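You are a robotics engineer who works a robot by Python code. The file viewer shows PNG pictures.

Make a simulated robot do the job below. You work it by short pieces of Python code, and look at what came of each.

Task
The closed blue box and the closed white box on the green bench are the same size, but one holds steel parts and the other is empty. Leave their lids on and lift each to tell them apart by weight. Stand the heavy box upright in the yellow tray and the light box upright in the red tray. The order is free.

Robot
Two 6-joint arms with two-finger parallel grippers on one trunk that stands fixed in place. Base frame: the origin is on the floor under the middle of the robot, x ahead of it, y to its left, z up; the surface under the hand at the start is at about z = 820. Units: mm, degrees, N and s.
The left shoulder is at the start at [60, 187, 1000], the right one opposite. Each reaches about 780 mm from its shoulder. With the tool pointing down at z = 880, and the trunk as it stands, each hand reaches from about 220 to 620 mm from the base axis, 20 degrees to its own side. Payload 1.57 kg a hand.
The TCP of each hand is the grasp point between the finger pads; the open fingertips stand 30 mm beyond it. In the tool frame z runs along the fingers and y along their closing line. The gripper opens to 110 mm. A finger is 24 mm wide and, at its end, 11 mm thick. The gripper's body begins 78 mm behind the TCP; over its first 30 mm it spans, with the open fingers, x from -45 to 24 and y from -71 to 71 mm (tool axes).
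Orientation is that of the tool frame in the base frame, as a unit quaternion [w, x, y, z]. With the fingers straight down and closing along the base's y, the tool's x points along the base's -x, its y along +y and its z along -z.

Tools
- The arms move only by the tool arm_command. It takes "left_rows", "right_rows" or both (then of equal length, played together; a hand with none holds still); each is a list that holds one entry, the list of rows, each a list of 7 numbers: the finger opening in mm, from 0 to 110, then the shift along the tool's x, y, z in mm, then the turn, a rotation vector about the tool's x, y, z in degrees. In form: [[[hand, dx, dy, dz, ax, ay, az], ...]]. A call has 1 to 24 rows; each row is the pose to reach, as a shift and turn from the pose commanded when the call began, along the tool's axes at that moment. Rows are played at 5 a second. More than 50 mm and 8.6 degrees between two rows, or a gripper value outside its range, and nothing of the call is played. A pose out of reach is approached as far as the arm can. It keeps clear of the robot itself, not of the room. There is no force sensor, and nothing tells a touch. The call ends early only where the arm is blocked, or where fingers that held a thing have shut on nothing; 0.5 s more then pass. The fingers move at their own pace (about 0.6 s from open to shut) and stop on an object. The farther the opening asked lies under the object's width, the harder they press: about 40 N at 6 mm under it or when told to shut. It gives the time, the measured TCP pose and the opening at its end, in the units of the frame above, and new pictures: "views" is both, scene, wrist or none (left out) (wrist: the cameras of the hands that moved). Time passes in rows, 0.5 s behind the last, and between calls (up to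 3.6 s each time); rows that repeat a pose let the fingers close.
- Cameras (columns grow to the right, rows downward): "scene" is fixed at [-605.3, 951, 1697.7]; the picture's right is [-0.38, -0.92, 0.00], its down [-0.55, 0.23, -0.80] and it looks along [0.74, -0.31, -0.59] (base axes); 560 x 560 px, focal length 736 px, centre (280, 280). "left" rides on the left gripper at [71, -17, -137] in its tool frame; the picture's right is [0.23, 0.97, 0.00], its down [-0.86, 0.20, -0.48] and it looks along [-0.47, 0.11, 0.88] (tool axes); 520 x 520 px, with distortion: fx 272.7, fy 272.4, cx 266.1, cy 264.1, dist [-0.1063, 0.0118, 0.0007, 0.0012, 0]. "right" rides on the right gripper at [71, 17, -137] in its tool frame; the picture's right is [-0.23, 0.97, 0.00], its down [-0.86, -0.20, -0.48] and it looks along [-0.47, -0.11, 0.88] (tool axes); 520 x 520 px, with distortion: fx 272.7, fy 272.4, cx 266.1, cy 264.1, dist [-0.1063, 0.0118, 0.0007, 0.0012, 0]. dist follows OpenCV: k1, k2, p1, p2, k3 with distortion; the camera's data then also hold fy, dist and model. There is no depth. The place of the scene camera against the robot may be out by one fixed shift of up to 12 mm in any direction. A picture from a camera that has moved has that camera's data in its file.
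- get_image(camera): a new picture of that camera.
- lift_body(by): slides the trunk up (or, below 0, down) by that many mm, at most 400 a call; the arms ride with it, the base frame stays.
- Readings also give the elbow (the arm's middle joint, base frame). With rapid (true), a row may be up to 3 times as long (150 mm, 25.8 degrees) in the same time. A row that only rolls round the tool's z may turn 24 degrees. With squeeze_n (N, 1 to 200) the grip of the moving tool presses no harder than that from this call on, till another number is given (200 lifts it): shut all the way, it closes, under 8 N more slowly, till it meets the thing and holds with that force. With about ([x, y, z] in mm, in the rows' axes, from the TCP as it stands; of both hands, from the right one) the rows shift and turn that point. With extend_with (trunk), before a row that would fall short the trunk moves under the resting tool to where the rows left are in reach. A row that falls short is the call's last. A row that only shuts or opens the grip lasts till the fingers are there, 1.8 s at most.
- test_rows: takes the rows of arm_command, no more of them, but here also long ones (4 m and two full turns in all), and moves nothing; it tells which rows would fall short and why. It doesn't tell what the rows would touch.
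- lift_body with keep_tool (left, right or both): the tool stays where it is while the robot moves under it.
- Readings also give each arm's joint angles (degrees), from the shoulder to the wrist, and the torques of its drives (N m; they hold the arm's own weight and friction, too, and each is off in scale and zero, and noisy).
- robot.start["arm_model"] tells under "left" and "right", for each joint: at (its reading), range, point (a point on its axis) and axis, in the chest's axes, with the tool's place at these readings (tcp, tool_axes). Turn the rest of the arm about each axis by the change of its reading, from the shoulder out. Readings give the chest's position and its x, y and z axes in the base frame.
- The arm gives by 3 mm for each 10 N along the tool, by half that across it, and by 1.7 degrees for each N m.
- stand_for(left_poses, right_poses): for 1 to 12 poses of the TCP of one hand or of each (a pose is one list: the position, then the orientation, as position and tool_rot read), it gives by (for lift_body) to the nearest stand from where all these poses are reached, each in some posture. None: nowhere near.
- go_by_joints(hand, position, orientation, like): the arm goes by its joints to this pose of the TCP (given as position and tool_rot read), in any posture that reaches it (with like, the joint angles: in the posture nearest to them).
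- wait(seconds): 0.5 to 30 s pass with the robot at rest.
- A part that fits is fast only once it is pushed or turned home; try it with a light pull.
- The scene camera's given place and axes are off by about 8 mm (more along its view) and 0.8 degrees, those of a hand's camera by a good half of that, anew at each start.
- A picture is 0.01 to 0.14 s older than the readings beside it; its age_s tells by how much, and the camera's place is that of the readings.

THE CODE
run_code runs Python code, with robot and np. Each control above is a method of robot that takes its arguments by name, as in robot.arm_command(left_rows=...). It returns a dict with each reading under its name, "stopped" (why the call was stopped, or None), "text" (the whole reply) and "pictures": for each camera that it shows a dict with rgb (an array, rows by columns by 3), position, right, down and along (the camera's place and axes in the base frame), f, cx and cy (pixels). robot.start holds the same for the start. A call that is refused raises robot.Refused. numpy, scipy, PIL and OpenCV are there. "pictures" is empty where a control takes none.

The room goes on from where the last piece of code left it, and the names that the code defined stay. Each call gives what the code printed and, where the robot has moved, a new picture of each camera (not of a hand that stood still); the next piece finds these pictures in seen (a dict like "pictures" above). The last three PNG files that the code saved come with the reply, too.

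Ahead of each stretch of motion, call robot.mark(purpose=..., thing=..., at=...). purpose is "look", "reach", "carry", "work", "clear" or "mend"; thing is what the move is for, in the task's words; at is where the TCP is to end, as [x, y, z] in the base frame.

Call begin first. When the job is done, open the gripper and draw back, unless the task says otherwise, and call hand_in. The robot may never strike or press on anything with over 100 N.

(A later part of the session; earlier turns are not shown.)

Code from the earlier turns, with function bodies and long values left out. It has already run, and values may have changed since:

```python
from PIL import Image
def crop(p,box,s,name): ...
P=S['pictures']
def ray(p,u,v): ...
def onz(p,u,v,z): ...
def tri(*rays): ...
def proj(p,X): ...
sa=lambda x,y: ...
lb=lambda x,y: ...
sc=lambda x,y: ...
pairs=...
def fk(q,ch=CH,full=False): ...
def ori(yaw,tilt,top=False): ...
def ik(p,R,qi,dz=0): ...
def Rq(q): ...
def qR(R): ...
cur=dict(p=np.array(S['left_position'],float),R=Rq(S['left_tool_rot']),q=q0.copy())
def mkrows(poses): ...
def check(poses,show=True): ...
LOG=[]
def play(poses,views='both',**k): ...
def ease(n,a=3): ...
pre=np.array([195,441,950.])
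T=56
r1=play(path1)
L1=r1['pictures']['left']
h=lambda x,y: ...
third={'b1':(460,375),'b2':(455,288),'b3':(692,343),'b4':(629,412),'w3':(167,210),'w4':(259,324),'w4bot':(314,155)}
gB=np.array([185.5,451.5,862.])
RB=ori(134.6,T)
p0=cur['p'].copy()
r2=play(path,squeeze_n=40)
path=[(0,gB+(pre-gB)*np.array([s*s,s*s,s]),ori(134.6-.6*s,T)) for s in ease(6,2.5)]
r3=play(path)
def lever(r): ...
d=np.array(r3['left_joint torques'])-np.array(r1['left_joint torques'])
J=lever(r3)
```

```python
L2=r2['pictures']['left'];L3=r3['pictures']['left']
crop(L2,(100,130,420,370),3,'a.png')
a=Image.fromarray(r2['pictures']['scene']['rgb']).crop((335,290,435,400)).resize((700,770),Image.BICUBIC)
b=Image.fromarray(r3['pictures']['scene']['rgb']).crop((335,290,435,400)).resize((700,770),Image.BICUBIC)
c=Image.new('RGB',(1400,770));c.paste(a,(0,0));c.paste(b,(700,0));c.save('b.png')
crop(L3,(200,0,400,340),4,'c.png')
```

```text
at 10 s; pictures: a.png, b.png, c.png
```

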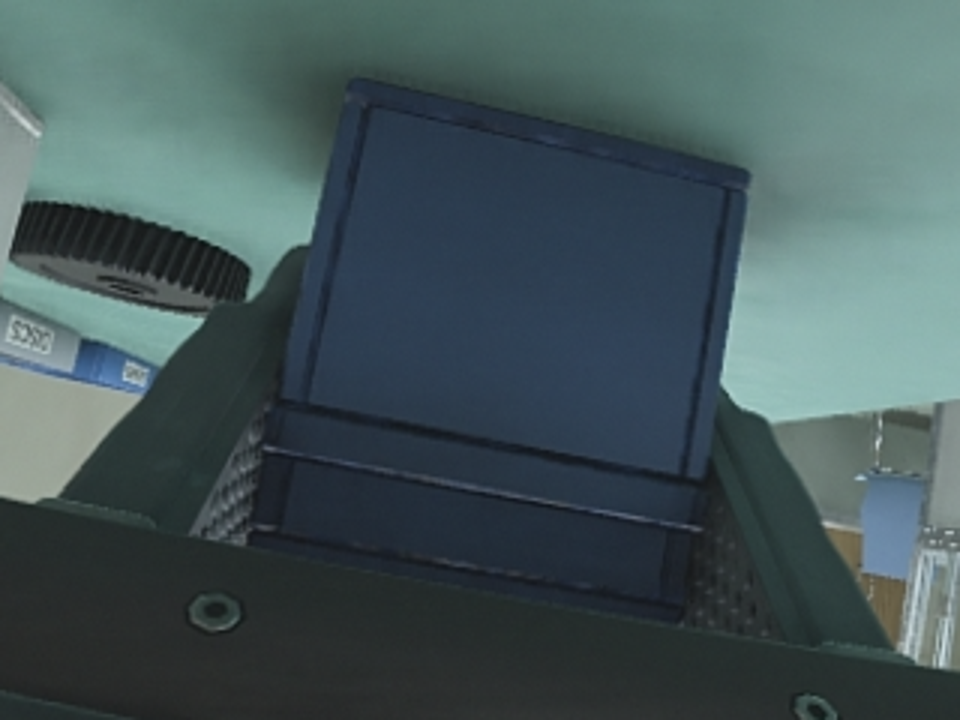

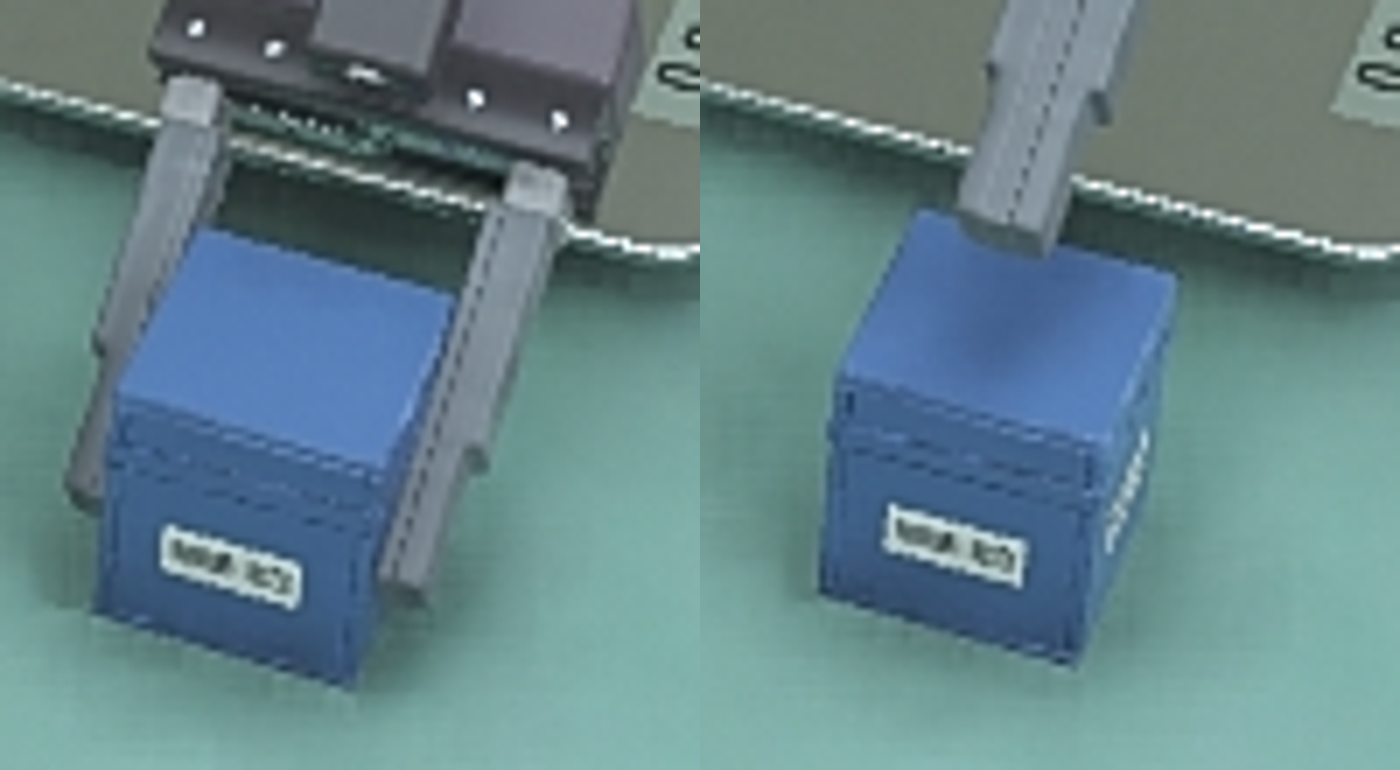

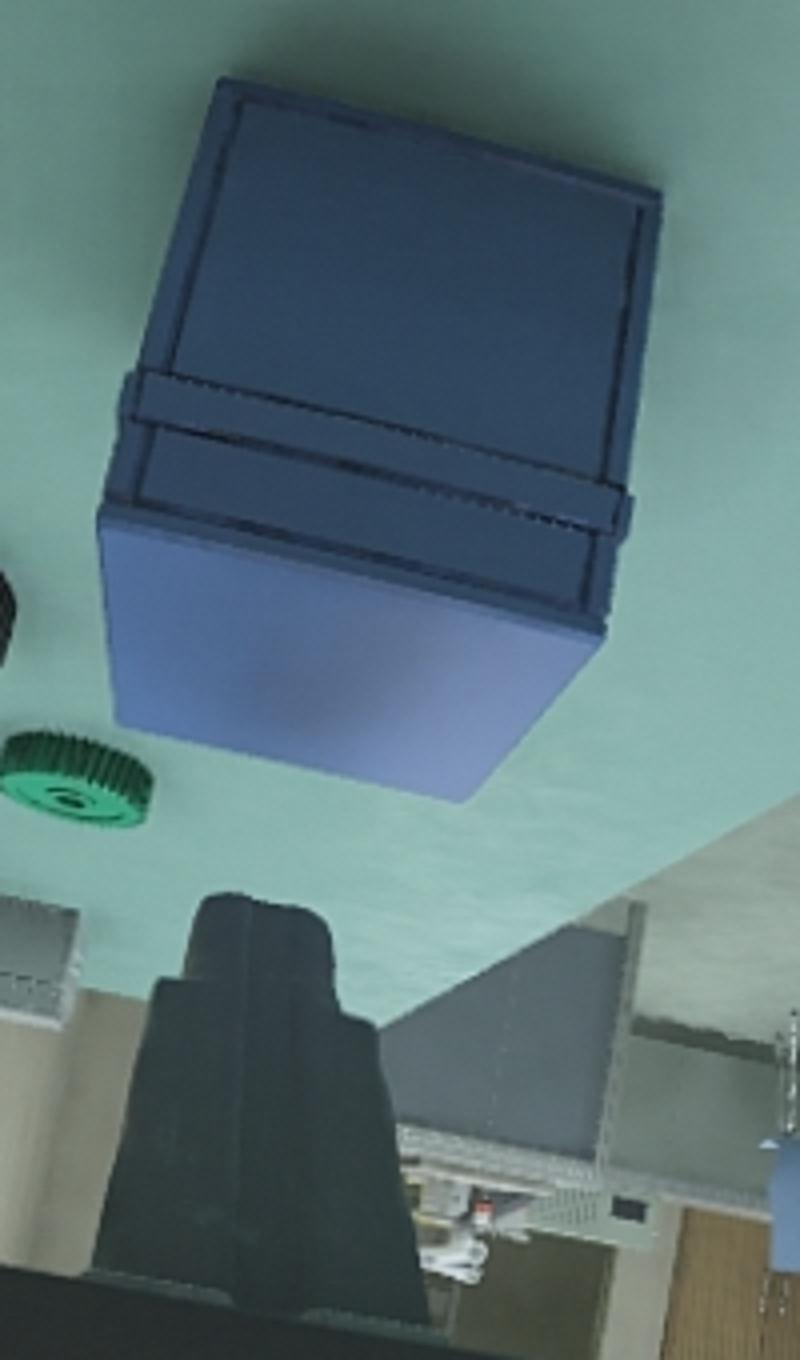

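```python
c4=lambda x,y:(200+x/4-.5,y/4-.5)
top=np.array([onz(L3,*c4(*q),895.3) for q in [(115,724),(97,515),(607,636),(464,804)]])
bot=np.array([onz(L3,*c4(*q),822.5) for q in [(220,76),(664,192)]])
print(top,top.mean(0),bot)
s7=lambda x,y:(335+(x-700)/7-.5,290+y/7-.5)
tt=np.array([tri(ray(L3,*c4(*a)),ray(r3['pictures']['scene'],*s7(*b)))[0] for a,b in zip([(115,724),(97,515),(607,636),(464,804)],[(838,372),(920,208),(1178,274),(1102,442)])])
print(tt,tt.mean(0))
for Q in (top,tt):print([round(np.degrees(np.arctan2(*(Q[i]-Q[j])[1::-1])),1) for i,j in [(0,1),(3,2),(1,2),(0,3)]])
def onplane(p,u,v,x0,n):
    o,r=ray(p,u,v);return o+r*((x0-o)@n)/(r@n)
n=np.array([np.cos(np.radians(134.6)),np.sin(np.radians(134.6)),0]);x0=np.array([185.2,451.3,0])-32.7*n
c3=lambda x,y:(100+x/3-.5,130+y/3-.5)
yy=np.cross([0,0,1],n)
for nm,a,b in [('bottom',(349,80),(751,174)),('post',(282,390),(711,470)),('band',(268,420),(712,500)),('top',(250,540),(685,615))]:
    A=onplane(L2,*c3(*a),x0,n);B=onplane(L2,*c3(*b),x0,n);print(nm,A,B,np.linalg.norm(A-B),(A-r2['left_position'])@yy,(B-r2['left_position'])@yy)
for nm,a,b in [('bottom',(220,76),(664,192)),('post',(136,365),(629,480)),('band',(122,395),(632,515)),('top',(97,515),(607,636))]:
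    x1=tt.mean(0)-32.7*n
    A=onplane(L3,*c4(*a),x1,n);B=onplane(L3,*c4(*b),x1,n);print(nm,A,B,np.linalg.norm(A-B))
```

```text
[[194.11 488.18 895.3 ]
 [240.94 441.88 895.3 ]
 [195.6  395.64 895.3 ]
 [147.62 442.31 895.3 ]] [194.57 442.   895.3 ] [[239.93 442.62 822.5 ]
 [194.67 396.33 822.5 ]]
[[193.67 489.57 894.95]
 [240.55 443.27 894.68]
 [194.98 396.86 894.56]
 [148.16 443.53 895.19]] [194.34 443.31 894.85]
[np.float64(135.3), np.float64(135.8), np.float64(45.6), np.float64(44.6)]
[np.float64(135.3), np.float64(135.1), np.float64(45.5), np.float64(45.3)]
bottom [233.63 453.14 824.45] [186.8  406.96 823.81] 65.7719103951543 -35.906809362131376 29.861908228914448
post [233.1  452.61 873.42] [186.06 406.22 872.47] 66.08402834581423 -35.163343454199065 30.913848593332794
band [233.85 453.35 878.11] [185.37 405.54 877.  ] 68.10331223936564 -36.21297269405898 31.8813138860938
top [233.09 452.6  895.57] [186.18 406.34 895.06] 65.88447587445907 -35.14731237832777 30.735210480056843
bottom [240.05 442.45 822.74] [193.74 396.79 821.33] 65.05236054368872
post [240.36 442.77 872.71] [193.56 396.61 870.86] 65.76079111256296
band [240.88 443.28 877.46] [192.81 395.87 875.9 ] 67.53792910510515
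top [240.34 442.74 894.68] [193.57 396.62 894.01] 65.68878238412509
at 10 s; pictures: none, as the robot has not moved
```

```python
cB=np.array([194.5,442.8]);RB=ori(135.3,T)
gB=np.array([193.,445.,869.])
robot.mark(purpose='mend',thing='blue box',at=gB.tolist())
p0=cur['p'].copy()
ss=[.02,.06,.11,.17,.25,.45,.68,.88,.98,1]
path=[(95,p0+(gB-p0)*np.array([min(1,3*s),min(1,3*s),s]),ori(134+1.3*min(1,3*s),T)) for s in ss]+[(0,gB,RB)]
r4=play(path,squeeze_n=200)
```

```text
t: 13.4
left_position: [193.4, 445.3, 869.8]
left_tool_rot: [-0.178, 0.816, -0.334, -0.436]
left_gripper_width: 66.7
left_joint angles: [22.6, 31.0, 0.0, 127.5, -56.7, 66.4, 158.5]
left_joint torques: [0.11, -10.93, 0.01, -2.28, -0.27, 0.76, 0.03]
left_elbow: [222.1, 254.2, 1225.5]
right_position: [399.1, 77.2, 1084.7]
right_tool_rot: [0.0, 0.0, 1.0, 0.0]
right_gripper_width: 110.0
right_joint angles: [-37.9, 42.2, 0.0, 21.9, 0.0, 115.8, 37.9]
right_joint torques: [0.08, -9.88, 0.16, -5.89, 0.03, -0.04, 0.02]
right_elbow: [231.5, -56.6, 1188.5]
left joints allow a turn about the tool's z of: [330.0, -10.0]
trunk travel left (down, up): [-528.0, 462.0]
chest position: [1.6, 0.8, 999.1]
chest axes: [[1.0, 0.0, -0.0011], [0.0, 1.0, -0.0012], [0.0011, 0.0012, 1.0]]
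at 13 s; pictures: scene, left
```

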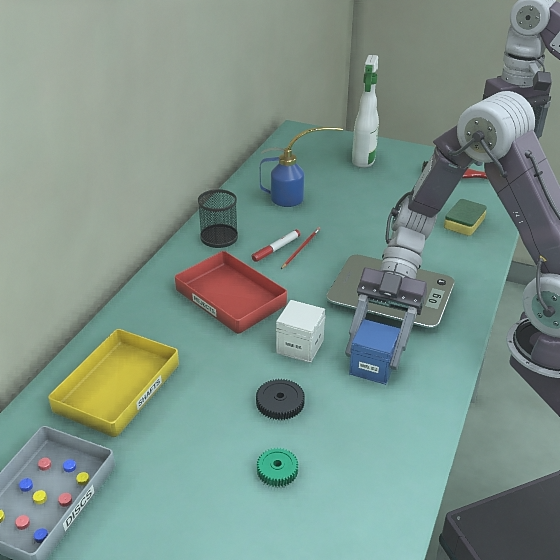

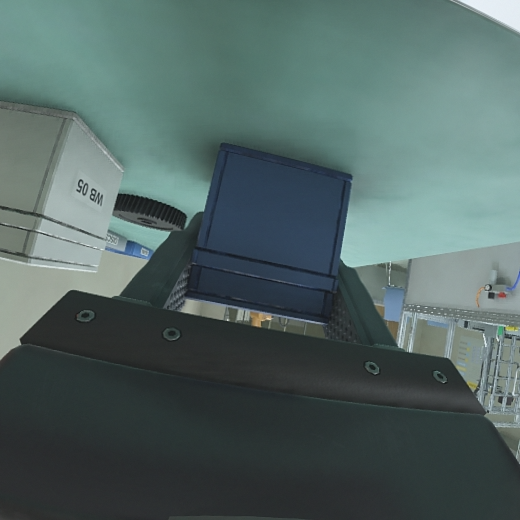

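```python
robot.mark(purpose='work',thing='blue box (lift to feel its weight)',at=(gB+[0,0,20]).tolist())
r5=play([(0,gB+np.array([0,0,20*s]),RB) for s in ease(5,2.5)])
d=np.array(r5['left_joint torques'])-np.array(r4['left_joint torques']);J=lever(r5)
print('dtau',d,'per kg',J,'kg',(d/np.where(abs(J)>.3,J,np.nan)))
```

```text
t: 14.7
left_position: [193.7, 446.2, 888.8]
left_tool_rot: [-0.178, 0.816, -0.335, -0.436]
left_gripper_width: 66.7
left_joint angles: [22.6, 27.4, 0.0, 127.1, -55.3, 68.6, 154.8]
left_joint torques: [0.14, -10.97, 0.03, -2.71, -0.39, 0.87, 0.07]
left_elbow: [210.7, 249.1, 1238.5]
right_position: [399.1, 77.3, 1084.7]
right_tool_rot: [0.0, 0.0, 1.0, 0.0]
right_gripper_width: 110.0
right_joint angles: [-37.9, 42.2, 0.0, 21.9, 0.0, 115.8, 37.9]
right_joint torques: [0.04, -9.81, 0.11, -5.59, 0.05, -0.03, 0.01]
right_elbow: [231.5, -56.6, 1188.5]
left joints allow a turn about the tool's z of: [320.0, -10.0]
trunk travel left (down, up): [-528.0, 462.0]
chest position: [1.6, 1.0, 999.1]
chest axes: [[1.0, 0.0, -0.0011], [0.0, 1.0, -0.0014], [0.0011, 0.0014, 1.0]]
dtau [ 0.03 -0.04  0.02 -0.43 -0.12  0.11  0.04] per kg [-0.   -2.17  0.   -0.59 -0.79  1.79 -0.  ] kg [ nan 0.02  nan 0.73 0.15 0.06  nan]
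at 15 s; pictures: scene, left
```

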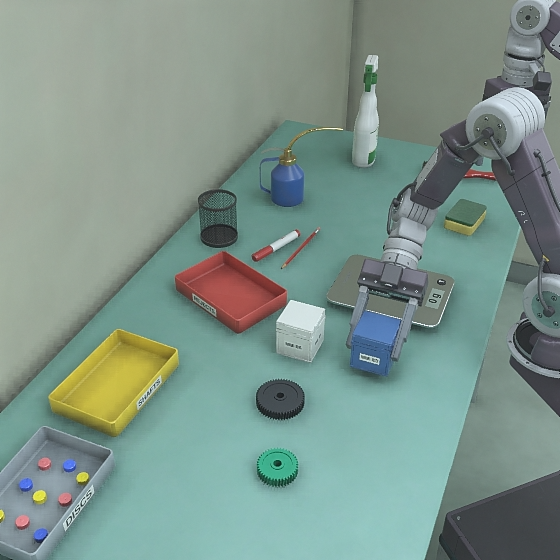

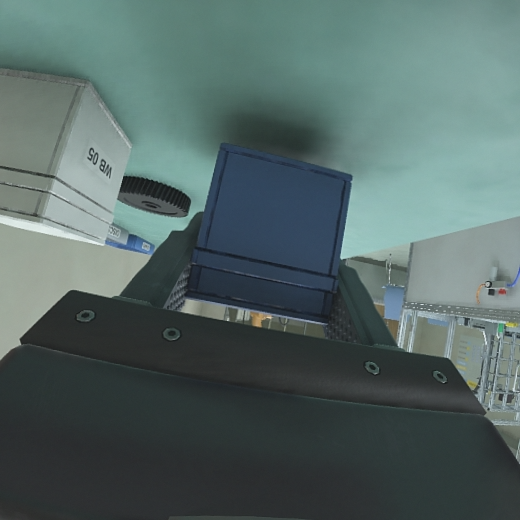

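```python
def load(r):
    J=lever(r);t=np.array(r['left_joint torques']);return float(t[4:6]@J[4:6]/(J[4:6]@J[4:6]))
print([round(load(r),3) for r in (r1,r3,r2,r4,r5)])
base=(load(r1)+load(r3))/2
red=np.array([onz(P['scene'],*sc(*q),853) for q in [(541,148),(735,43),(992,203),(792,320)]]);print(red,red.mean(0))
def bez(C,ss):
    C=np.array(C,float);u=np.linspace(0,1,400);from math import comb
    n=len(C)-1;X=sum(comb(n,i)*((1-u)**(n-i)*u**i)[:,None]*C[i] for i in range(n+1))
    l=np.r_[0,np.cumsum(np.linalg.norm(np.diff(X,axis=0),axis=1))];l/=l[-1]
    return np.stack([np.interp(ss,l,X[:,k]) for k in range(3)],1)
pR=np.array([474,606,871.])
ss=ease(18,4)
X=bez([cur['p'],cur['p']+[0,-5,125],[350,480,1000],pR+[0,0,125],pR+[0,0,48]],ss)
path=[(0,x,ori(135.3+(104-135.3)*s,T)) for x,s in zip(X,ss)]
check(path+[(0,pR,ori(104,T))])
```

```text
[0.375, 0.397, 0.449, 0.412, 0.488]
[[542.55 699.99 853.  ]
 [592.95 583.34 853.  ]
 [418.32 514.37 853.  ]
 [372.3  631.48 853.  ]] [481.53 607.3  853.  ]
0 [193.1  444.82 893.99] step 5.0 0.4 [ 22.61  26.48   0.   127.44 -55.42  68.65 154.11] 0.0
0 [194.2  444.64 906.07] step 12.1 0.9 [ 22.26  24.08   0.   127.59 -55.17  69.72 151.97] 0.0
0 [198.92 445.25 924.7 ] step 19.2 1.5 [ 21.66  20.87   0.   126.83 -54.7   71.64 148.26] 0.0
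0 [211.85 448.55 947.34] step 26.3 2.0 [ 20.89  18.28   0.   123.79 -54.18  74.34 143.04] 0.0
0 [232.5  455.47 965.61] step 28.4 2.2 [ 20.28  17.99   0.   118.71 -54.09  76.66 137.93] 0.0
0 [256.53 465.02 977.58] step 28.5 2.2 [ 20.01  19.54   0.   112.83 -54.46  78.09 133.52] 0.0
0 [281.66 476.37 984.9 ] step 28.5 2.2 [ 20.02  22.12   0.   106.66 -55.09  78.8  129.55] 0.0
0 [306.92 489.02 988.93] step 28.5 2.2 [ 20.26  25.29   0.   100.35 -55.83  79.   125.81] 0.0
0 [331.92 502.7  990.46] step 28.5 2.2 [ 20.66  28.87   0.    93.86 -56.57  78.85 122.14] 0.0
0 [356.47 517.27 989.92] step 28.5 2.2 [ 21.2   32.77   0.    87.14 -57.25  78.44 118.44] 0.0
0 [380.42 532.59 987.48] step 28.5 2.2 [ 21.85  36.99   0.    80.11 -57.82  77.86 114.66] 0.0
0 [403.65 548.58 983.03] step 28.5 2.2 [ 22.58  41.57   0.    72.67 -58.24  77.15 110.75] 0.0
0 [425.91 565.05 976.14] step 28.5 2.2 [ 23.39  46.57   0.    64.73 -58.47  76.35 106.69] 0.0
0 [446.68 581.62 965.77] step 28.5 2.2 [ 24.25  52.04   0.    56.39 -58.51  75.42 102.63] 0.0
0 [463.22 595.88 951.1 ] step 26.3 2.0 [ 25.04  57.25   0.    49.3  -58.53  74.13  99.52] 0.0
0 [471.51 603.56 935.64] step 19.1 1.5 [ 25.52  60.14   0.    46.93 -58.94  72.27  98.98] 0.0
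0 [473.8  605.8  923.99] step 12.1 0.9 [ 25.7   60.85   0.    48.14 -59.66  70.38 100.16] 0.0
0 [474. 606. 919.] step 5.0 0.4 [ 25.74  60.85   0.    49.28 -60.09  69.46 101.  ] 0.0
0 [474. 606. 871.] step 48.0 0.0 [ 25.74  65.27   0.    51.26 -62.36  66.38 107.05] 0.0
every row is in reach
at 15 s; pictures: scene
```

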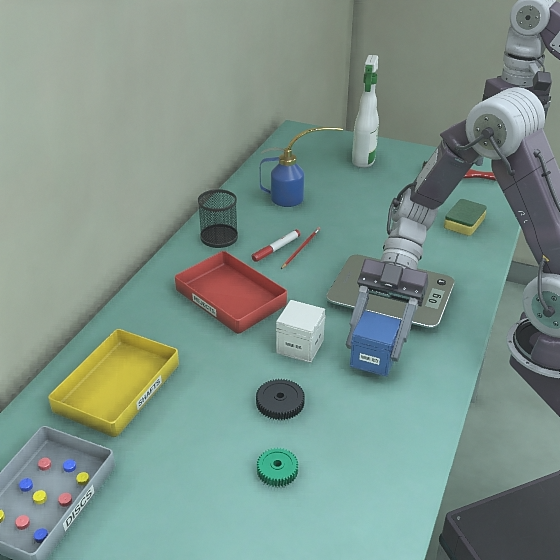

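```python
c=onz(P['scene'],287,197,823);print('can',c,'cup',onz(P['scene'],219,236,823),'bottle',onz(P['scene'],364,161,823))
for z in (920,950,980,1010):print(z,onz(P['scene'],344,129,z),proj(P['scene'],[c[0],c[1],z]))
crop(P['scene'],(180,40,400,260),4,'a.png')
```

```text
can [790.82 358.57 823.  ] cup [691.48 560.96 823.  ] bottle [884.85 104.99 823.  ]
920 [889.75 165.18 920.  ] [[287.21 159.98]]
950 [832.08 195.5  950.  ] [[287.28 148.01]]
980 [774.41 225.81 980.  ] [[287.36 135.78]]
1010 [ 716.74  256.12 1010.  ] [[287.44 123.29]]
at 15 s; pictures: a.png
```

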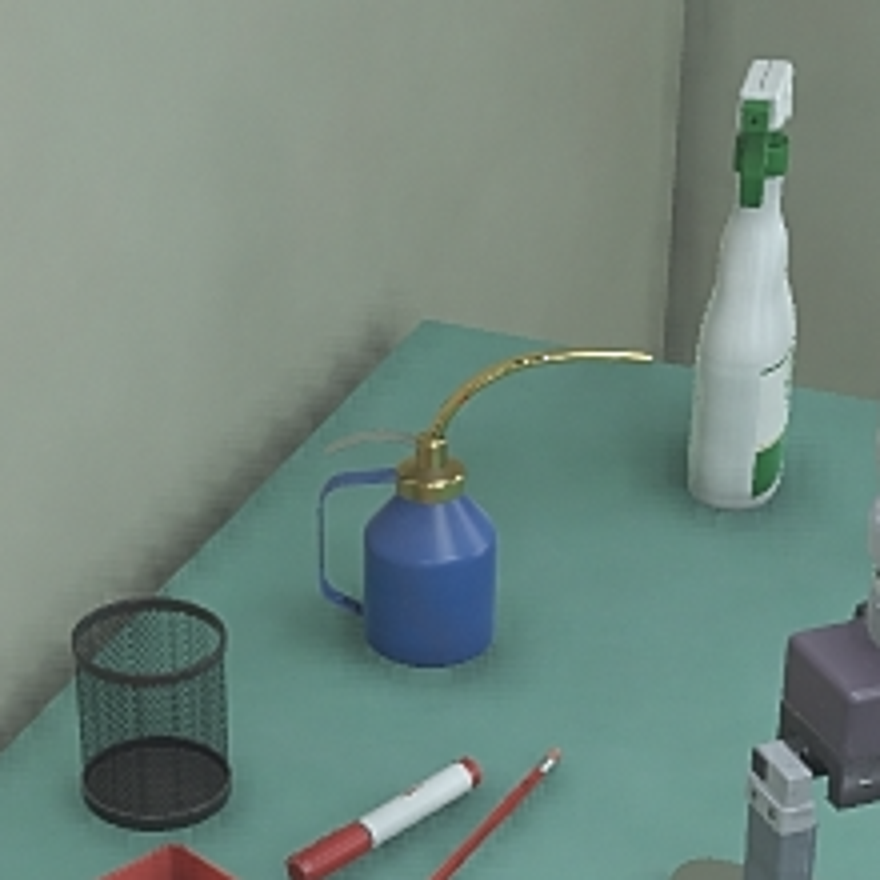

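```python
robot.mark(purpose='carry',thing='blue box (light) to the red tray',at=pR.tolist())
r6=play(path)
print('kg',load(r6)-base)
crop(r6['pictures']['scene'],(160,200,340,350),6,'a.png')
```

```text
t: 18.8
left_position: [475.7, 605.6, 919.6]
left_tool_rot: [-0.289, 0.696, -0.543, -0.371]
left_gripper_width: 66.7
left_joint angles: [25.5, 60.7, 0.0, 49.0, -60.2, 69.9, 101.0]
left_joint torques: [0.08, -20.31, 0.01, -6.17, -0.81, 0.19, 0.01]
left_elbow: [301.4, 304.8, 1110.3]
right_position: [399.5, 77.6, 1085.1]
right_tool_rot: [0.0, 0.0, 1.0, 0.0]
right_gripper_width: 110.0
right_joint angles: [-37.9, 42.0, 0.0, 22.1, 0.0, 115.8, 37.9]
right_joint torques: [-0.06, -9.72, 0.21, -5.71, 0.02, -0.03, 0.0]
right_elbow: [232.7, -52.9, 1190.5]
left joints allow a turn about the tool's z of: [270.0, -70.0]
trunk travel left (down, up): [-528.0, 462.0]
chest position: [1.7, 1.7, 999.3]
chest axes: [[1.0, 0.0, -0.0018], [0.0, 1.0, -0.0017], [0.0018, 0.0017, 1.0]]
kg 0.059112411497183215
at 19 s; pictures: scene, left, a.png
```

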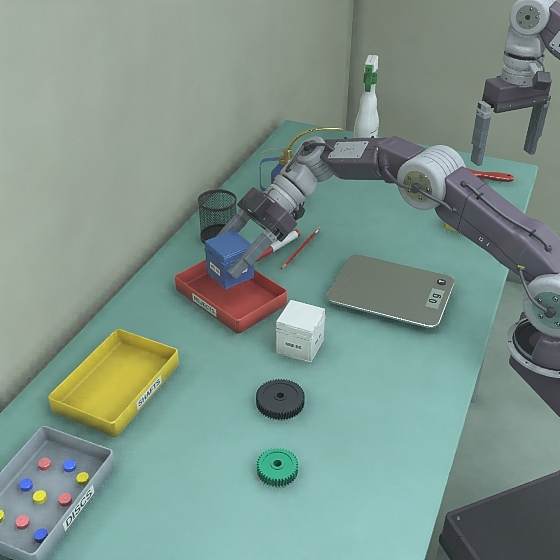

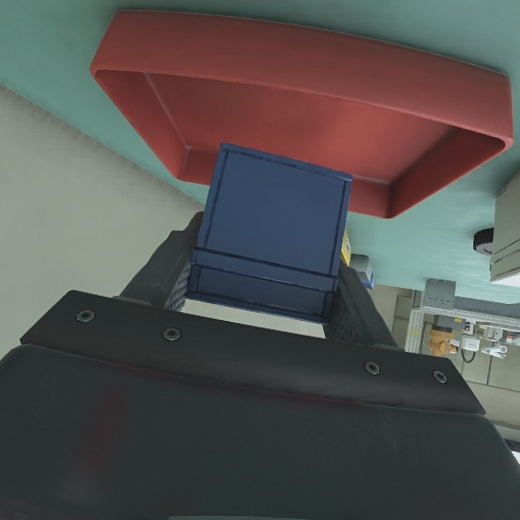

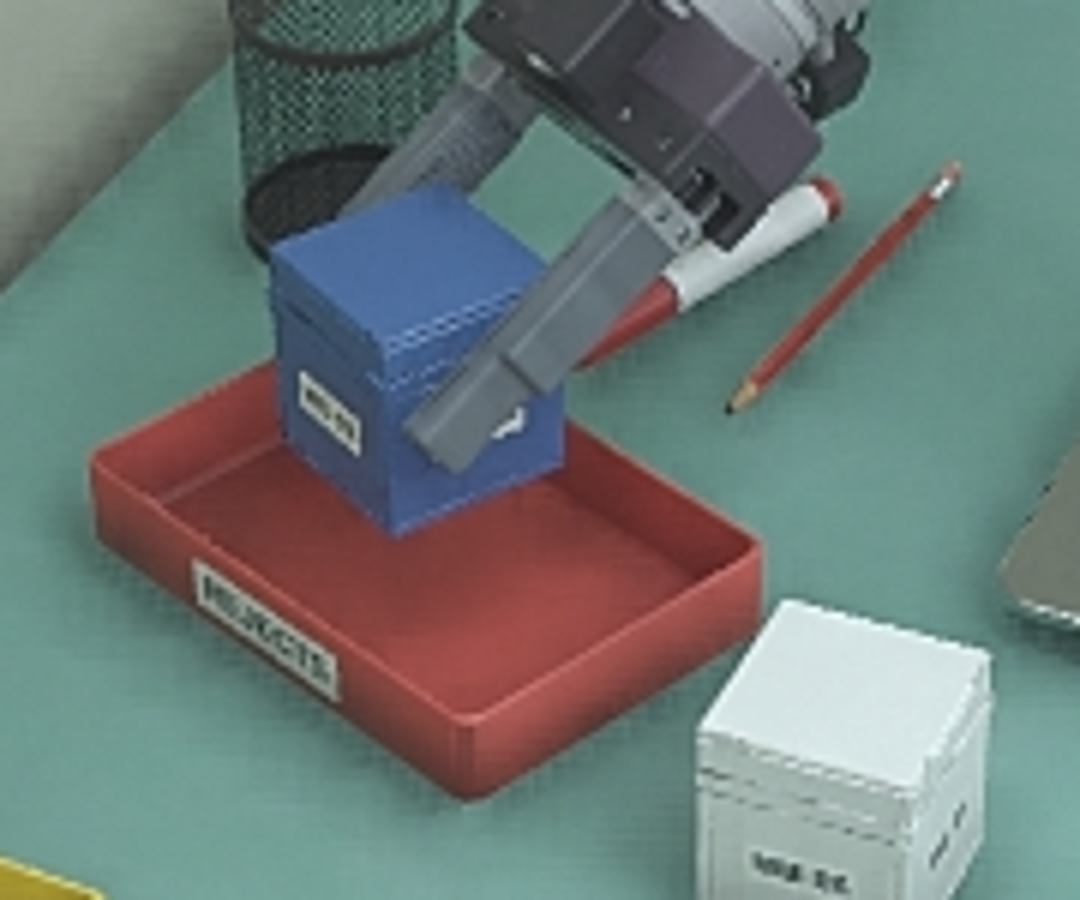

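```python
L6=r6['pictures']['left']
for a,b in zip([(541,148),(735,43),(992,203),(792,320),(738,93),(988,255)],[(175,179),(89,69),(514,141),(389,219),(144,72),(510,75)]):
    print(*tri(ray(P['scene'],*sc(*a)),ray(L6,*b)),onz(L6,*b,853))
for z in (822,825,828):print(z,onz(L6,188,149,z),onz(L6,391,184,z))
print(onz(L6,117,9,822),onz(L6,510,75,822))
```

```text
[536.75 701.17 856.98] [0.2, 0.2] [536.97 712.48 853.  ]
[582.22 585.95 858.62] [1.6, 1.6] [584.1 592.4 853. ]
[412.43 516.18 857.62] [0.6, 0.6] [405.37 518.74 853.  ]
[365.57 632.58 857.76] [1.2, 1.2] [356.   640.92 853.  ]
[560.86 592.98 845.03] [0.2, 0.2] [557.97 581.35 853.  ]
[414.47 516.51 825.03] [1.3, 1.3] [442.77 501.84 853.  ]
822 [532.64 711.64 822.  ] [360.95 638.52 822.  ]
825 [532.55 705.1  825.  ] [365.34 633.89 825.  ]
828 [532.45 698.56 828.  ] [369.73 629.26 828.  ]
[580.5  585.47 822.  ] [410.87 516.8  822.  ]
at 19 s; pictures: none, as the robot has not moved
```

```python
pR=np.array([473.5,609,871.5]);p0=cur['p'].copy();RR=ori(104,T)
robot.mark(purpose='carry',thing='blue box (light) to the red tray',at=pR.tolist())
r7=play([(0,p0+(pR-p0)*s,RR) for s in (.1,.32,.58,.8,.93,.99,1)]+[(0,pR,RR),(92,pR,RR)])
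crop(r7['pictures']['scene'],(160,200,340,350),6,'a.png')
```

```text
t: 21.0
left_position: [474.8, 609.9, 872.5]
left_tool_rot: [-0.29, 0.696, -0.543, -0.371]
left_gripper_width: 91.8
left_joint angles: [25.9, 65.1, 0.0, 50.8, -62.4, 66.6, 106.7]
left_joint torques: [0.16, -18.94, -0.01, -6.07, -0.65, 0.23, 0.02]
left_elbow: [307.1, 306.2, 1087.9]
right_position: [399.4, 77.5, 1085.0]
right_tool_rot: [0.0, 0.0, 1.0, 0.0]
right_gripper_width: 110.0
right_joint angles: [-37.9, 42.1, 0.0, 22.1, 0.0, 115.8, 37.9]
right_joint torques: [0.02, -10.05, 0.09, -5.63, 0.05, -0.06, 0.01]
right_elbow: [232.7, -52.9, 1190.5]
left joints allow a turn about the tool's z of: [280.0, -60.0]
trunk travel left (down, up): [-528.0, 462.0]
chest position: [1.6, 1.6, 999.3]
chest axes: [[1.0, 0.0, -0.0017], [0.0, 1.0, -0.0016], [0.0017, 0.0016, 1.0]]
at 21 s; pictures: scene, left, a.png
```

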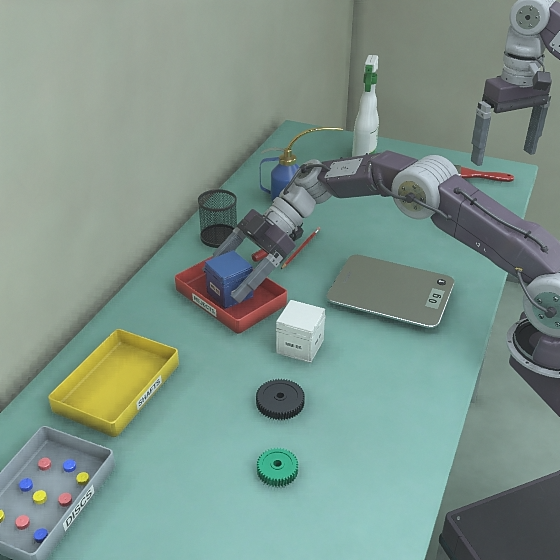

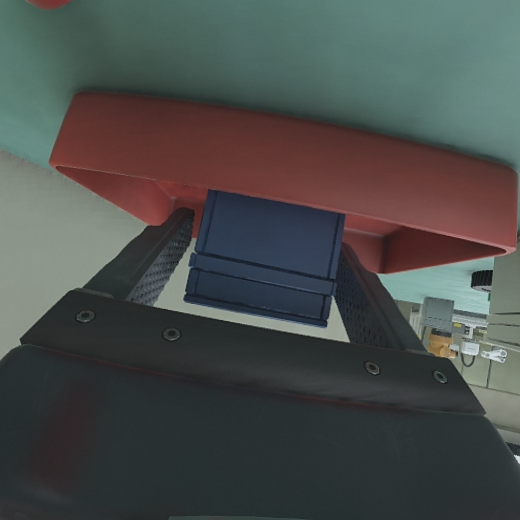

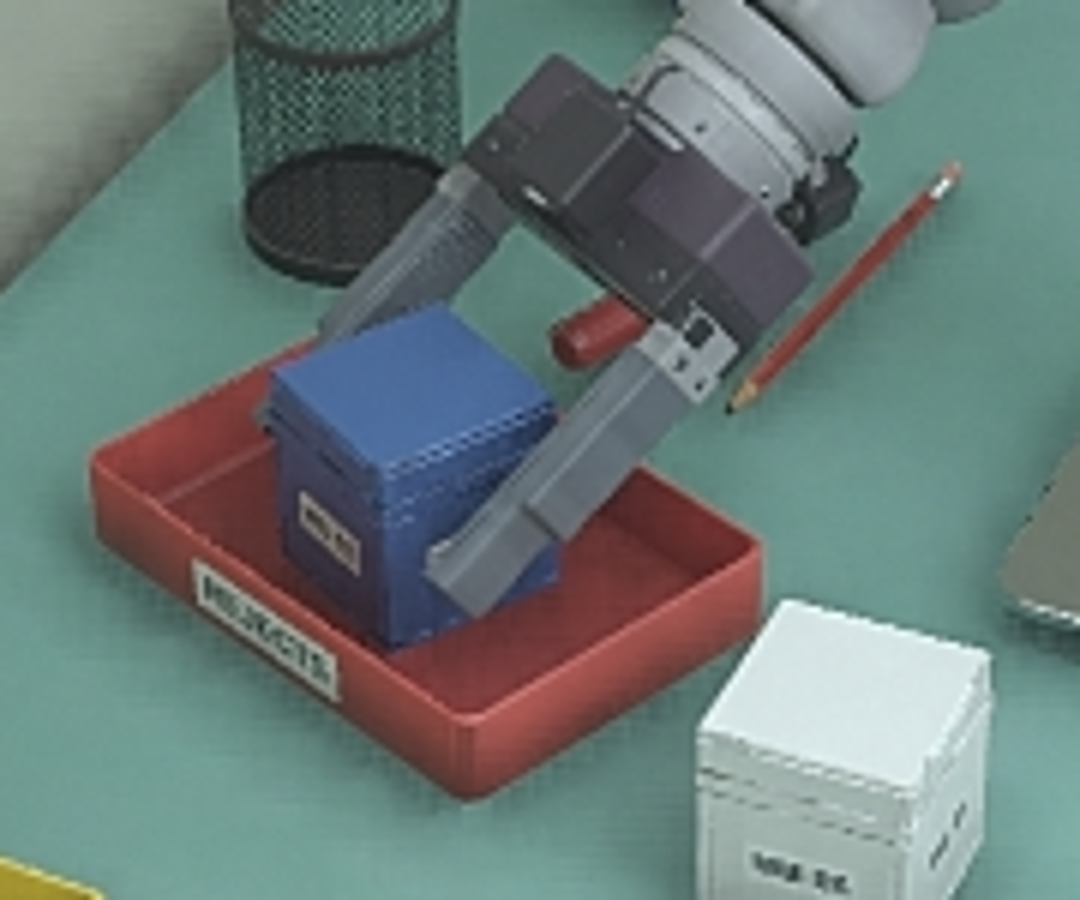

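```python
gW=np.array([290.8,544.2,869.]);RW=ori(135.2,T)
p0=cur['p'].copy();back=-np.array([np.cos(np.radians(104)),np.sin(np.radians(104)),0])
up=p0+back*25+[0,0,66]
pa=[(92,p0+(up-p0)*s,RR) for s in (.12,.4,.72,1)]
preW=gW+[8,-8,72]
ss=ease(10,3)
X=bez([up,up+[-10,-10,32],preW+[15,-5,32],preW],ss)
pb=[(98,x,ori(104+31.2*s,T)) for x,s in zip(X,ss)]
t=robot.test_rows(left_rows=[mkrows(pa+pb)])['text'];print(t);assert 'every row' in t
robot.mark(purpose='clear',thing='blue box',at=up.tolist())
play(pa,views='none')
robot.mark(purpose='reach',thing='white box',at=gW.tolist())
r8=play(pb)
L8=r8['pictures']['left'];crop(L8,(180,0,400,260),4,'a.png')
print(load(r7),load(r8))
```

```text
every row is in reach
t: 22.3
left_position: [481.1, 586.1, 939.1]
left_tool_rot: [-0.289, 0.696, -0.543, -0.37]
left_gripper_width: 91.8
left_joint angles: [23.3, 57.8, 0.0, 50.7, -59.3, 72.2, 100.9]
left_joint torques: [0.01, -19.0, -0.02, -5.69, -0.8, 0.1, 0.09]
left_elbow: [298.6, 290.8, 1128.7]
right_position: [399.3, 77.4, 1084.9]
right_tool_rot: [0.0, 0.0, 1.0, 0.0]
right_gripper_width: 110.0
right_joint angles: [-37.9, 42.1, 0.0, 22.0, 0.0, 115.8, 37.9]
right_joint torques: [-0.03, -9.49, 0.12, -5.95, 0.04, -0.03, 0.0]
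right_elbow: [231.3, -54.7, 1191.0]
left joints allow a turn about the tool's z of: [270.0, -70.0]
trunk travel left (down, up): [-528.0, 462.0]
chest position: [1.6, 1.4, 999.3]
chest axes: [[1.0, 0.0, -0.0017], [0.0, 1.0, -0.0014], [0.0017, 0.0014, 1.0]]
t: 24.7
left_position: [299.8, 536.5, 941.6]
left_tool_rot: [-0.181, 0.816, -0.335, -0.436]
left_gripper_width: 97.6
left_joint angles: [28.3, 40.1, 0.0, 85.5, -53.4, 82.6, 128.7]
left_joint torques: [0.27, -15.07, 0.03, -4.63, -0.58, 0.51, 0.02]
left_elbow: [243.5, 285.4, 1199.7]
right_position: [399.2, 77.3, 1084.9]
right_tool_rot: [0.0, 0.0, 1.0, 0.0]
right_gripper_width: 110.0
right_joint angles: [-37.9, 42.1, 0.0, 22.0, 0.0, 115.8, 37.9]
right_joint torques: [-0.11, -10.03, 0.12, -5.43, 0.01, -0.06, 0.01]
right_elbow: [231.8, -54.0, 1187.8]
left joints allow a turn about the tool's z of: [300.0, -40.0]
trunk travel left (down, up): [-528.0, 462.0]
chest position: [1.2, 1.4, 999.3]
chest axes: [[1.0, 0.0, -0.0013], [0.0, 1.0, -0.0014], [0.0013, 0.0014, 1.0]]
0.3759879800255726 0.3910695776963996
at 25 s; pictures: scene, left, a.png
```

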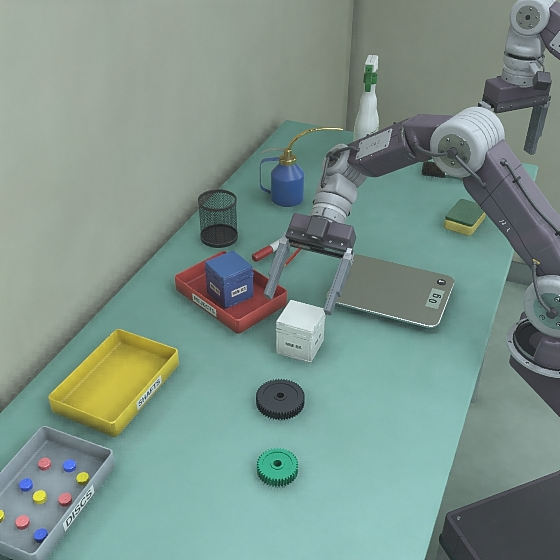

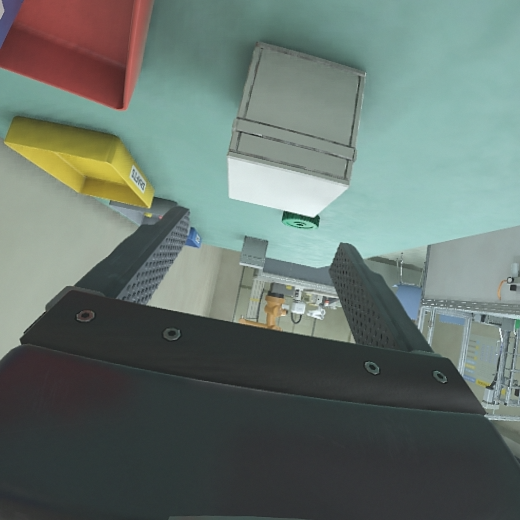

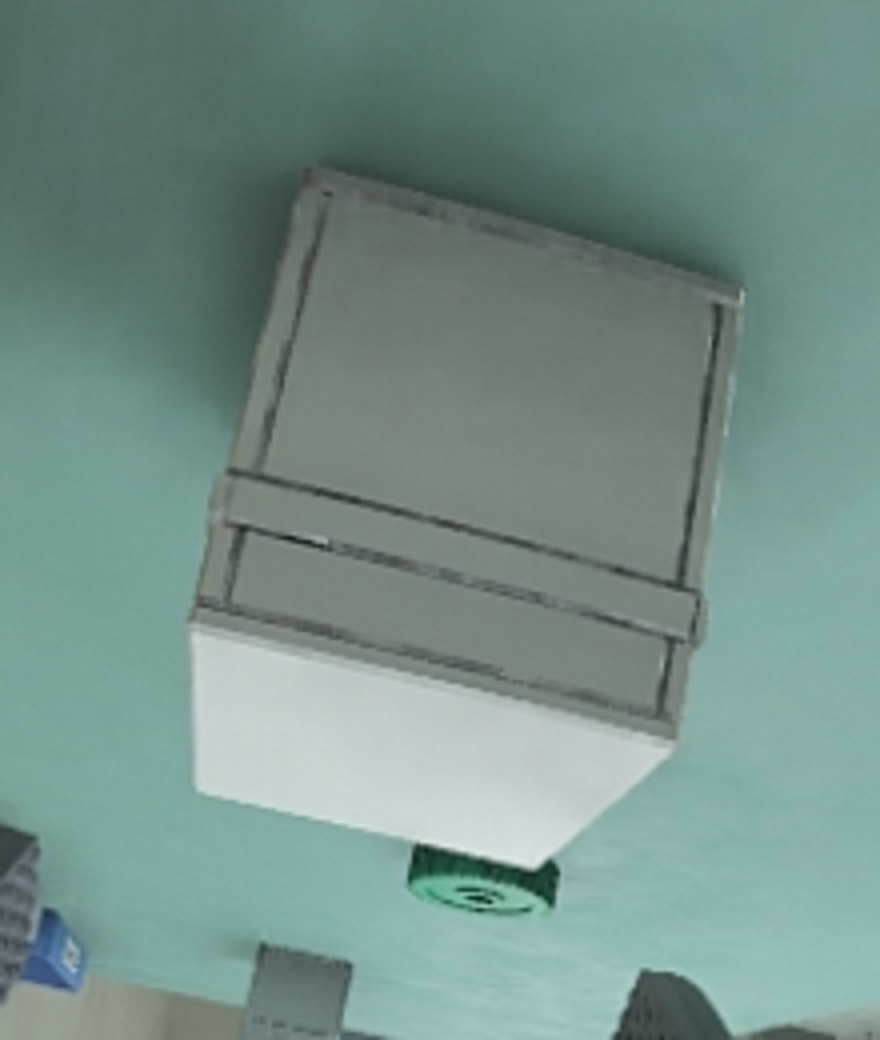

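```python
c5=lambda x,y:(180+x/4-.5,y/4-.5)
W=[]
for k,c in {'w1':(197,792),'w2':(188,628),'w3':(678,745),'w4':(540,869)}.items():
    a,b=pairs[k];x,e=tri(ray(P['scene'],*sa(*a)),ray(P['left'],*lb(*b)),ray(L8,*c5(*c)));print(k,x,e,onz(L8,*c5(*c),895.3));W.append(x)
print(np.mean(W,0),onz(L8,*c5(308,165),822.5),onz(L8,*c5(746,286),822.5))
Y=[]
for a,b in zip([(32,630),(310,354),(553,435),(294,735)],[(80,193),(3,140),(107,162),(150,208)]):
    x,e=tri(ray(P['scene'],*sc(*a)),ray(L8,*b));Y.append(x);print(x,e,onz(P['scene'],*sc(*a),857))
print(np.mean(Y,0))
```

```text
w1 [292.07 589.08 896.16] [1.4, 1.7, 1.0] [290.96 591.86 895.3 ]
w2 [338.98 543.2  895.92] [0.9, 1.5, 1.3] [338.42 545.84 895.3 ]
w3 [292.67 497.3  895.04] [1.7, 2.3, 1.0] [293.24 498.18 895.3 ]
w4 [244.79 543.12 895.22] [1.6, 2.0, 0.6] [245.22 543.58 895.3 ]
[292.13 543.17 895.59] [339.44 544.37 822.5 ] [294.38 497.17 822.5 ]
[295.13 975.24 858.85] [2.5, 2.5] [300.57 976.05 857.  ]
[421.48 837.72 857.78] [2.6, 2.6] [426.48 837.87 857.  ]
[330.92 753.5  858.31] [1.0, 1.0] [333.81 753.45 857.  ]
[203.28 891.36 857.88] [1.6, 1.6] [206.06 891.94 857.  ]
[312.7  864.46 858.2 ]
at 25 s; pictures: none, as the robot has not moved
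```

```python
gW=np.array([290.,545.5,870.]);p0=cur['p'].copy()
robot.mark(purpose='reach',thing='white box',at=gW.tolist())
r9=play([(98,p0+(gW-p0)*s,RW) for s in (.1,.32,.6,.83,.96,1)]+[(0,gW,RW)])
assert 63<r9['left_gripper_width']<69
robot.mark(purpose='work',thing='white box (lift to feel its weight)',at=(gW+[0,0,20]).tolist())
r10=play([(0,gW+np.array([0,0,20*s]),RW) for s in ease(5,2.5)])
print('kg',load(r9)-base,load(r10)-base)
Image.fromarray(np.hstack([r9['pictures']['left']['rgb'],r10['pictures']['left']['rgb']])).save('a.png')
```

```text
t: 27.4
left_position: [291.5, 545.6, 870.2]
left_tool_rot: [-0.179, 0.816, -0.335, -0.435]
left_gripper_width: 66.5
left_joint angles: [30.0, 47.9, 0.0, 88.9, -56.0, 75.1, 137.1]
left_joint torques: [0.02, -16.14, -0.01, -4.07, -0.68, 0.7, 0.07]
left_elbow: [264.3, 305.2, 1167.7]
right_position: [399.4, 77.5, 1085.0]
right_tool_rot: [0.0, 0.0, 1.0, 0.0]
right_gripper_width: 110.0
right_joint angles: [-37.8, 42.1, 0.0, 22.0, 0.0, 115.8, 37.9]
right_joint torques: [-0.05, -9.83, 0.24, -5.51, 0.05, -0.06, 0.02]
right_elbow: [231.8, -54.0, 1187.8]
left joints allow a turn about the tool's z of: [310.0, -30.0]
trunk travel left (down, up): [-528.0, 462.0]
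chest position: [1.4, 1.7, 999.3]
chest axes: [[1.0, 0.0, -0.0015], [0.0, 1.0, -0.0017], [0.0015, 0.0017, 1.0]]
t: 28.7
left_position: [291.0, 546.0, 890.1]
left_tool_rot: [-0.178, 0.817, -0.336, -0.435]
left_gripper_width: 66.5
left_joint angles: [30.0, 45.2, 0.0, 88.6, -55.3, 76.8, 134.4]
left_joint torques: [0.0, -17.34, 0.01, -4.63, -0.87, 0.84, 0.03]
left_elbow: [256.5, 300.5, 1178.5]
right_position: [399.4, 77.6, 1084.9]
right_tool_rot: [0.0, 0.0, 1.0, 0.0]
right_gripper_width: 110.0
right_joint angles: [-37.8, 42.1, 0.0, 22.0, 0.0, 115.8, 37.9]
right_joint torques: [0.03, -9.66, 0.05, -5.81, 0.02, -0.03, 0.0]
right_elbow: [231.8, -54.0, 1187.8]
left joints allow a turn about the tool's z of: [300.0, -30.0]
trunk travel left (down, up): [-528.0, 462.0]
chest position: [1.4, 1.8, 999.3]
chest axes: [[1.0, 0.0, -0.0015], [0.0, 1.0, -0.0019], [0.0015, 0.0019, 1.0]]
kg 0.1140824140403599 0.2330370835930501
at 29 s; pictures: scene, left, a.png
```

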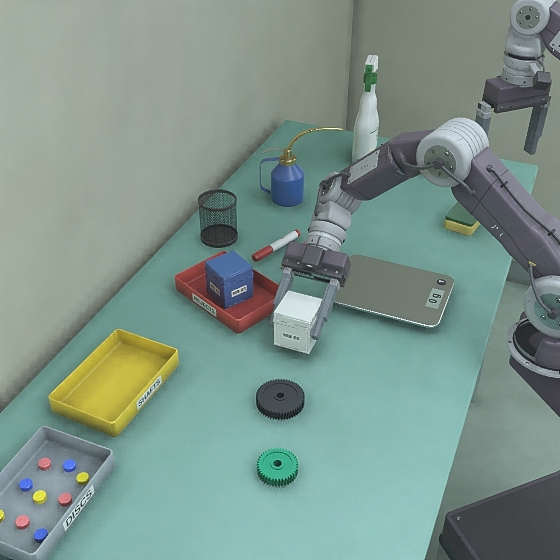

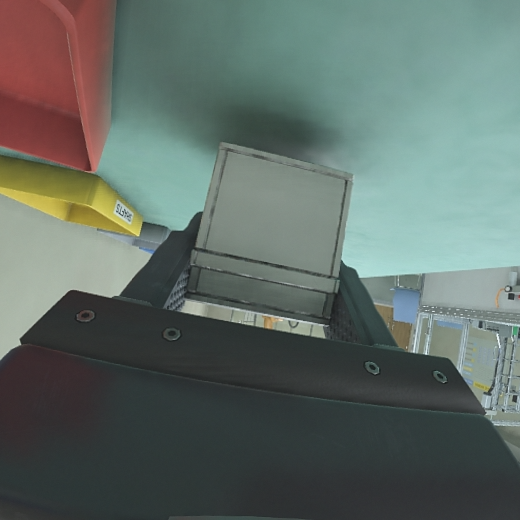

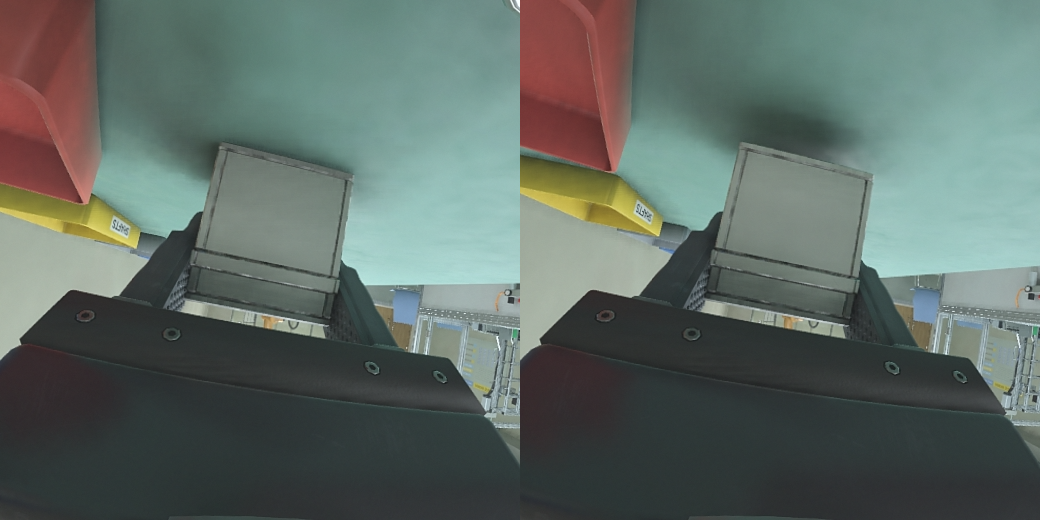

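```python
ws=[robot.wait(seconds=0.5) for _ in range(2)]
print([(w['left_joint torques'],round(load(w)-base,3)) for w in ws])
print([round(load(r)-base,3) for r in LOG])
pY=np.array([324,850,872.5]);RY=ori(54,T)
ss=ease(22,4)
X=bez([cur['p'],cur['p']+[0,0,80],[300,680,985],pY+[0,0,125],pY+[0,0,52]],ss)
path=[(0,x,ori(135.2+(54-135.2)*s,T)) for x,s in zip(X,ss)]
check(path+[(0,pY+[0,0,25],RY),(0,pY,RY)])
```

```text
[([-0.03, -16.44, 0.0, -4.92, -0.81, 0.77, 0.06], 0.186), ([0.02, -16.58, -0.02, -4.87, -0.81, 0.77, 0.05], 0.186)]
[-0.011, 0.063, 0.011, 0.025, 0.101, 0.059, -0.01, 0.04, 0.005, 0.114, 0.233]
0 [290.01 545.6  893.49] step 3.5 0.8 [ 30.01  44.55   0.    89.53 -55.81  76.06 134.22] 0.0
0 [290.09 546.71 901.9 ] step 8.5 1.9 [ 29.93  42.57   0.    91.3  -56.83  75.11 133.29] 0.0
0 [290.44 551.12 914.6 ] step 13.4 3.0 [ 30.15  39.77   0.    93.46 -58.54  73.49 131.45] 0.0
0 [291.34 561.83 929.54] step 18.4 4.1 [ 31.13  36.71   0.    95.39 -61.05  70.84 128.45] 0.0
0 [292.72 577.27 942.07] step 19.9 4.4 [ 32.84  34.27   0.    96.65 -63.91  67.32 125.07] 0.0
0 [294.35 594.75 951.56] step 20.0 4.4 [ 34.99  32.51   0.    97.4  -66.78  63.2  121.76] 0.0
0 [296.15 613.25 958.86] step 20.0 4.4 [ 37.47  31.26   0.    97.75 -69.59  58.6  118.55] 0.0
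0 [298.07 632.31 964.53] step 20.0 4.4 [ 40.19  30.46   0.    97.7  -72.28  53.6  115.39] 0.0
0 [300.09 651.69 968.92] step 20.0 4.4 [ 43.1   30.09   0.    97.21 -74.77  48.29 112.22] 0.0
0 [302.19 671.27 972.26] step 20.0 4.4 [ 46.16  30.17   0.    96.21 -76.94  42.71 108.92] 0.0
0 [304.36 690.98 974.64] step 20.0 4.4 [ 49.31  30.71   0.    94.64 -78.61  36.94 105.32] 0.0
0 [306.6  710.77 976.14] step 20.0 4.4 [ 52.5   31.74   0.    92.42 -79.45  31.04 101.11] 0.0
0 [308.9  730.61 976.75] step 20.0 4.4 [ 55.67  33.3    0.    89.46 -78.83  25.08  95.67] 0.0
0 [311.25 750.44 976.38] step 20.0 4.4 [ 58.76  35.42   0.    85.69 -75.36  19.23  87.64] 0.0
0 [313.65 770.21 974.89] step 20.0 4.4 [ 61.73  38.17   0.    80.98 -65.62  13.82  73.63] 0.0
0 [316.09 789.82 971.99] step 20.0 4.4 [ 64.54  41.62   0.    75.2  -41.88   9.95  45.94] 0.0
0 [318.54 809.03 967.14] step 20.0 4.4 [67.16 45.87  0.   68.19 -4.64  9.98  5.11] 0.0
0 [320.91 827.22 959.33] step 19.9 4.4 [ 69.55  51.04   0.    59.85  20.26  14.08 -22.97] 0.0
0 [322.83 841.49 947.89] step 18.4 4.1 [ 71.52  56.56   0.    51.41  31.24  19.22 -36.51] 0.0
0 [323.74 848.13 936.28] step 13.4 3.0 [ 72.79  60.41   0.    46.2   36.79  22.63 -43.8 ] 0.0
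0 [323.98 849.85 927.99] step 8.5 1.9 [ 73.52  62.33   0.    44.14  40.34  24.3  -48.48] 0.0
0 [324.  850.  924.5] step 3.5 0.8 [ 73.81  62.96   0.    43.62  41.87  24.88 -50.5 ] 0.0
0 [324.  850.  897.5] step 27.0 0.0 [ 73.81  65.     0.    45.59  48.41  22.05 -57.63] 0.0
0 [324.  850.  872.5] step 25.0 0.0 [ 73.81  67.38   0.    46.37  54.87  20.08 -64.54] 0.0
every row is in reach
at 30 s; pictures: scene
```

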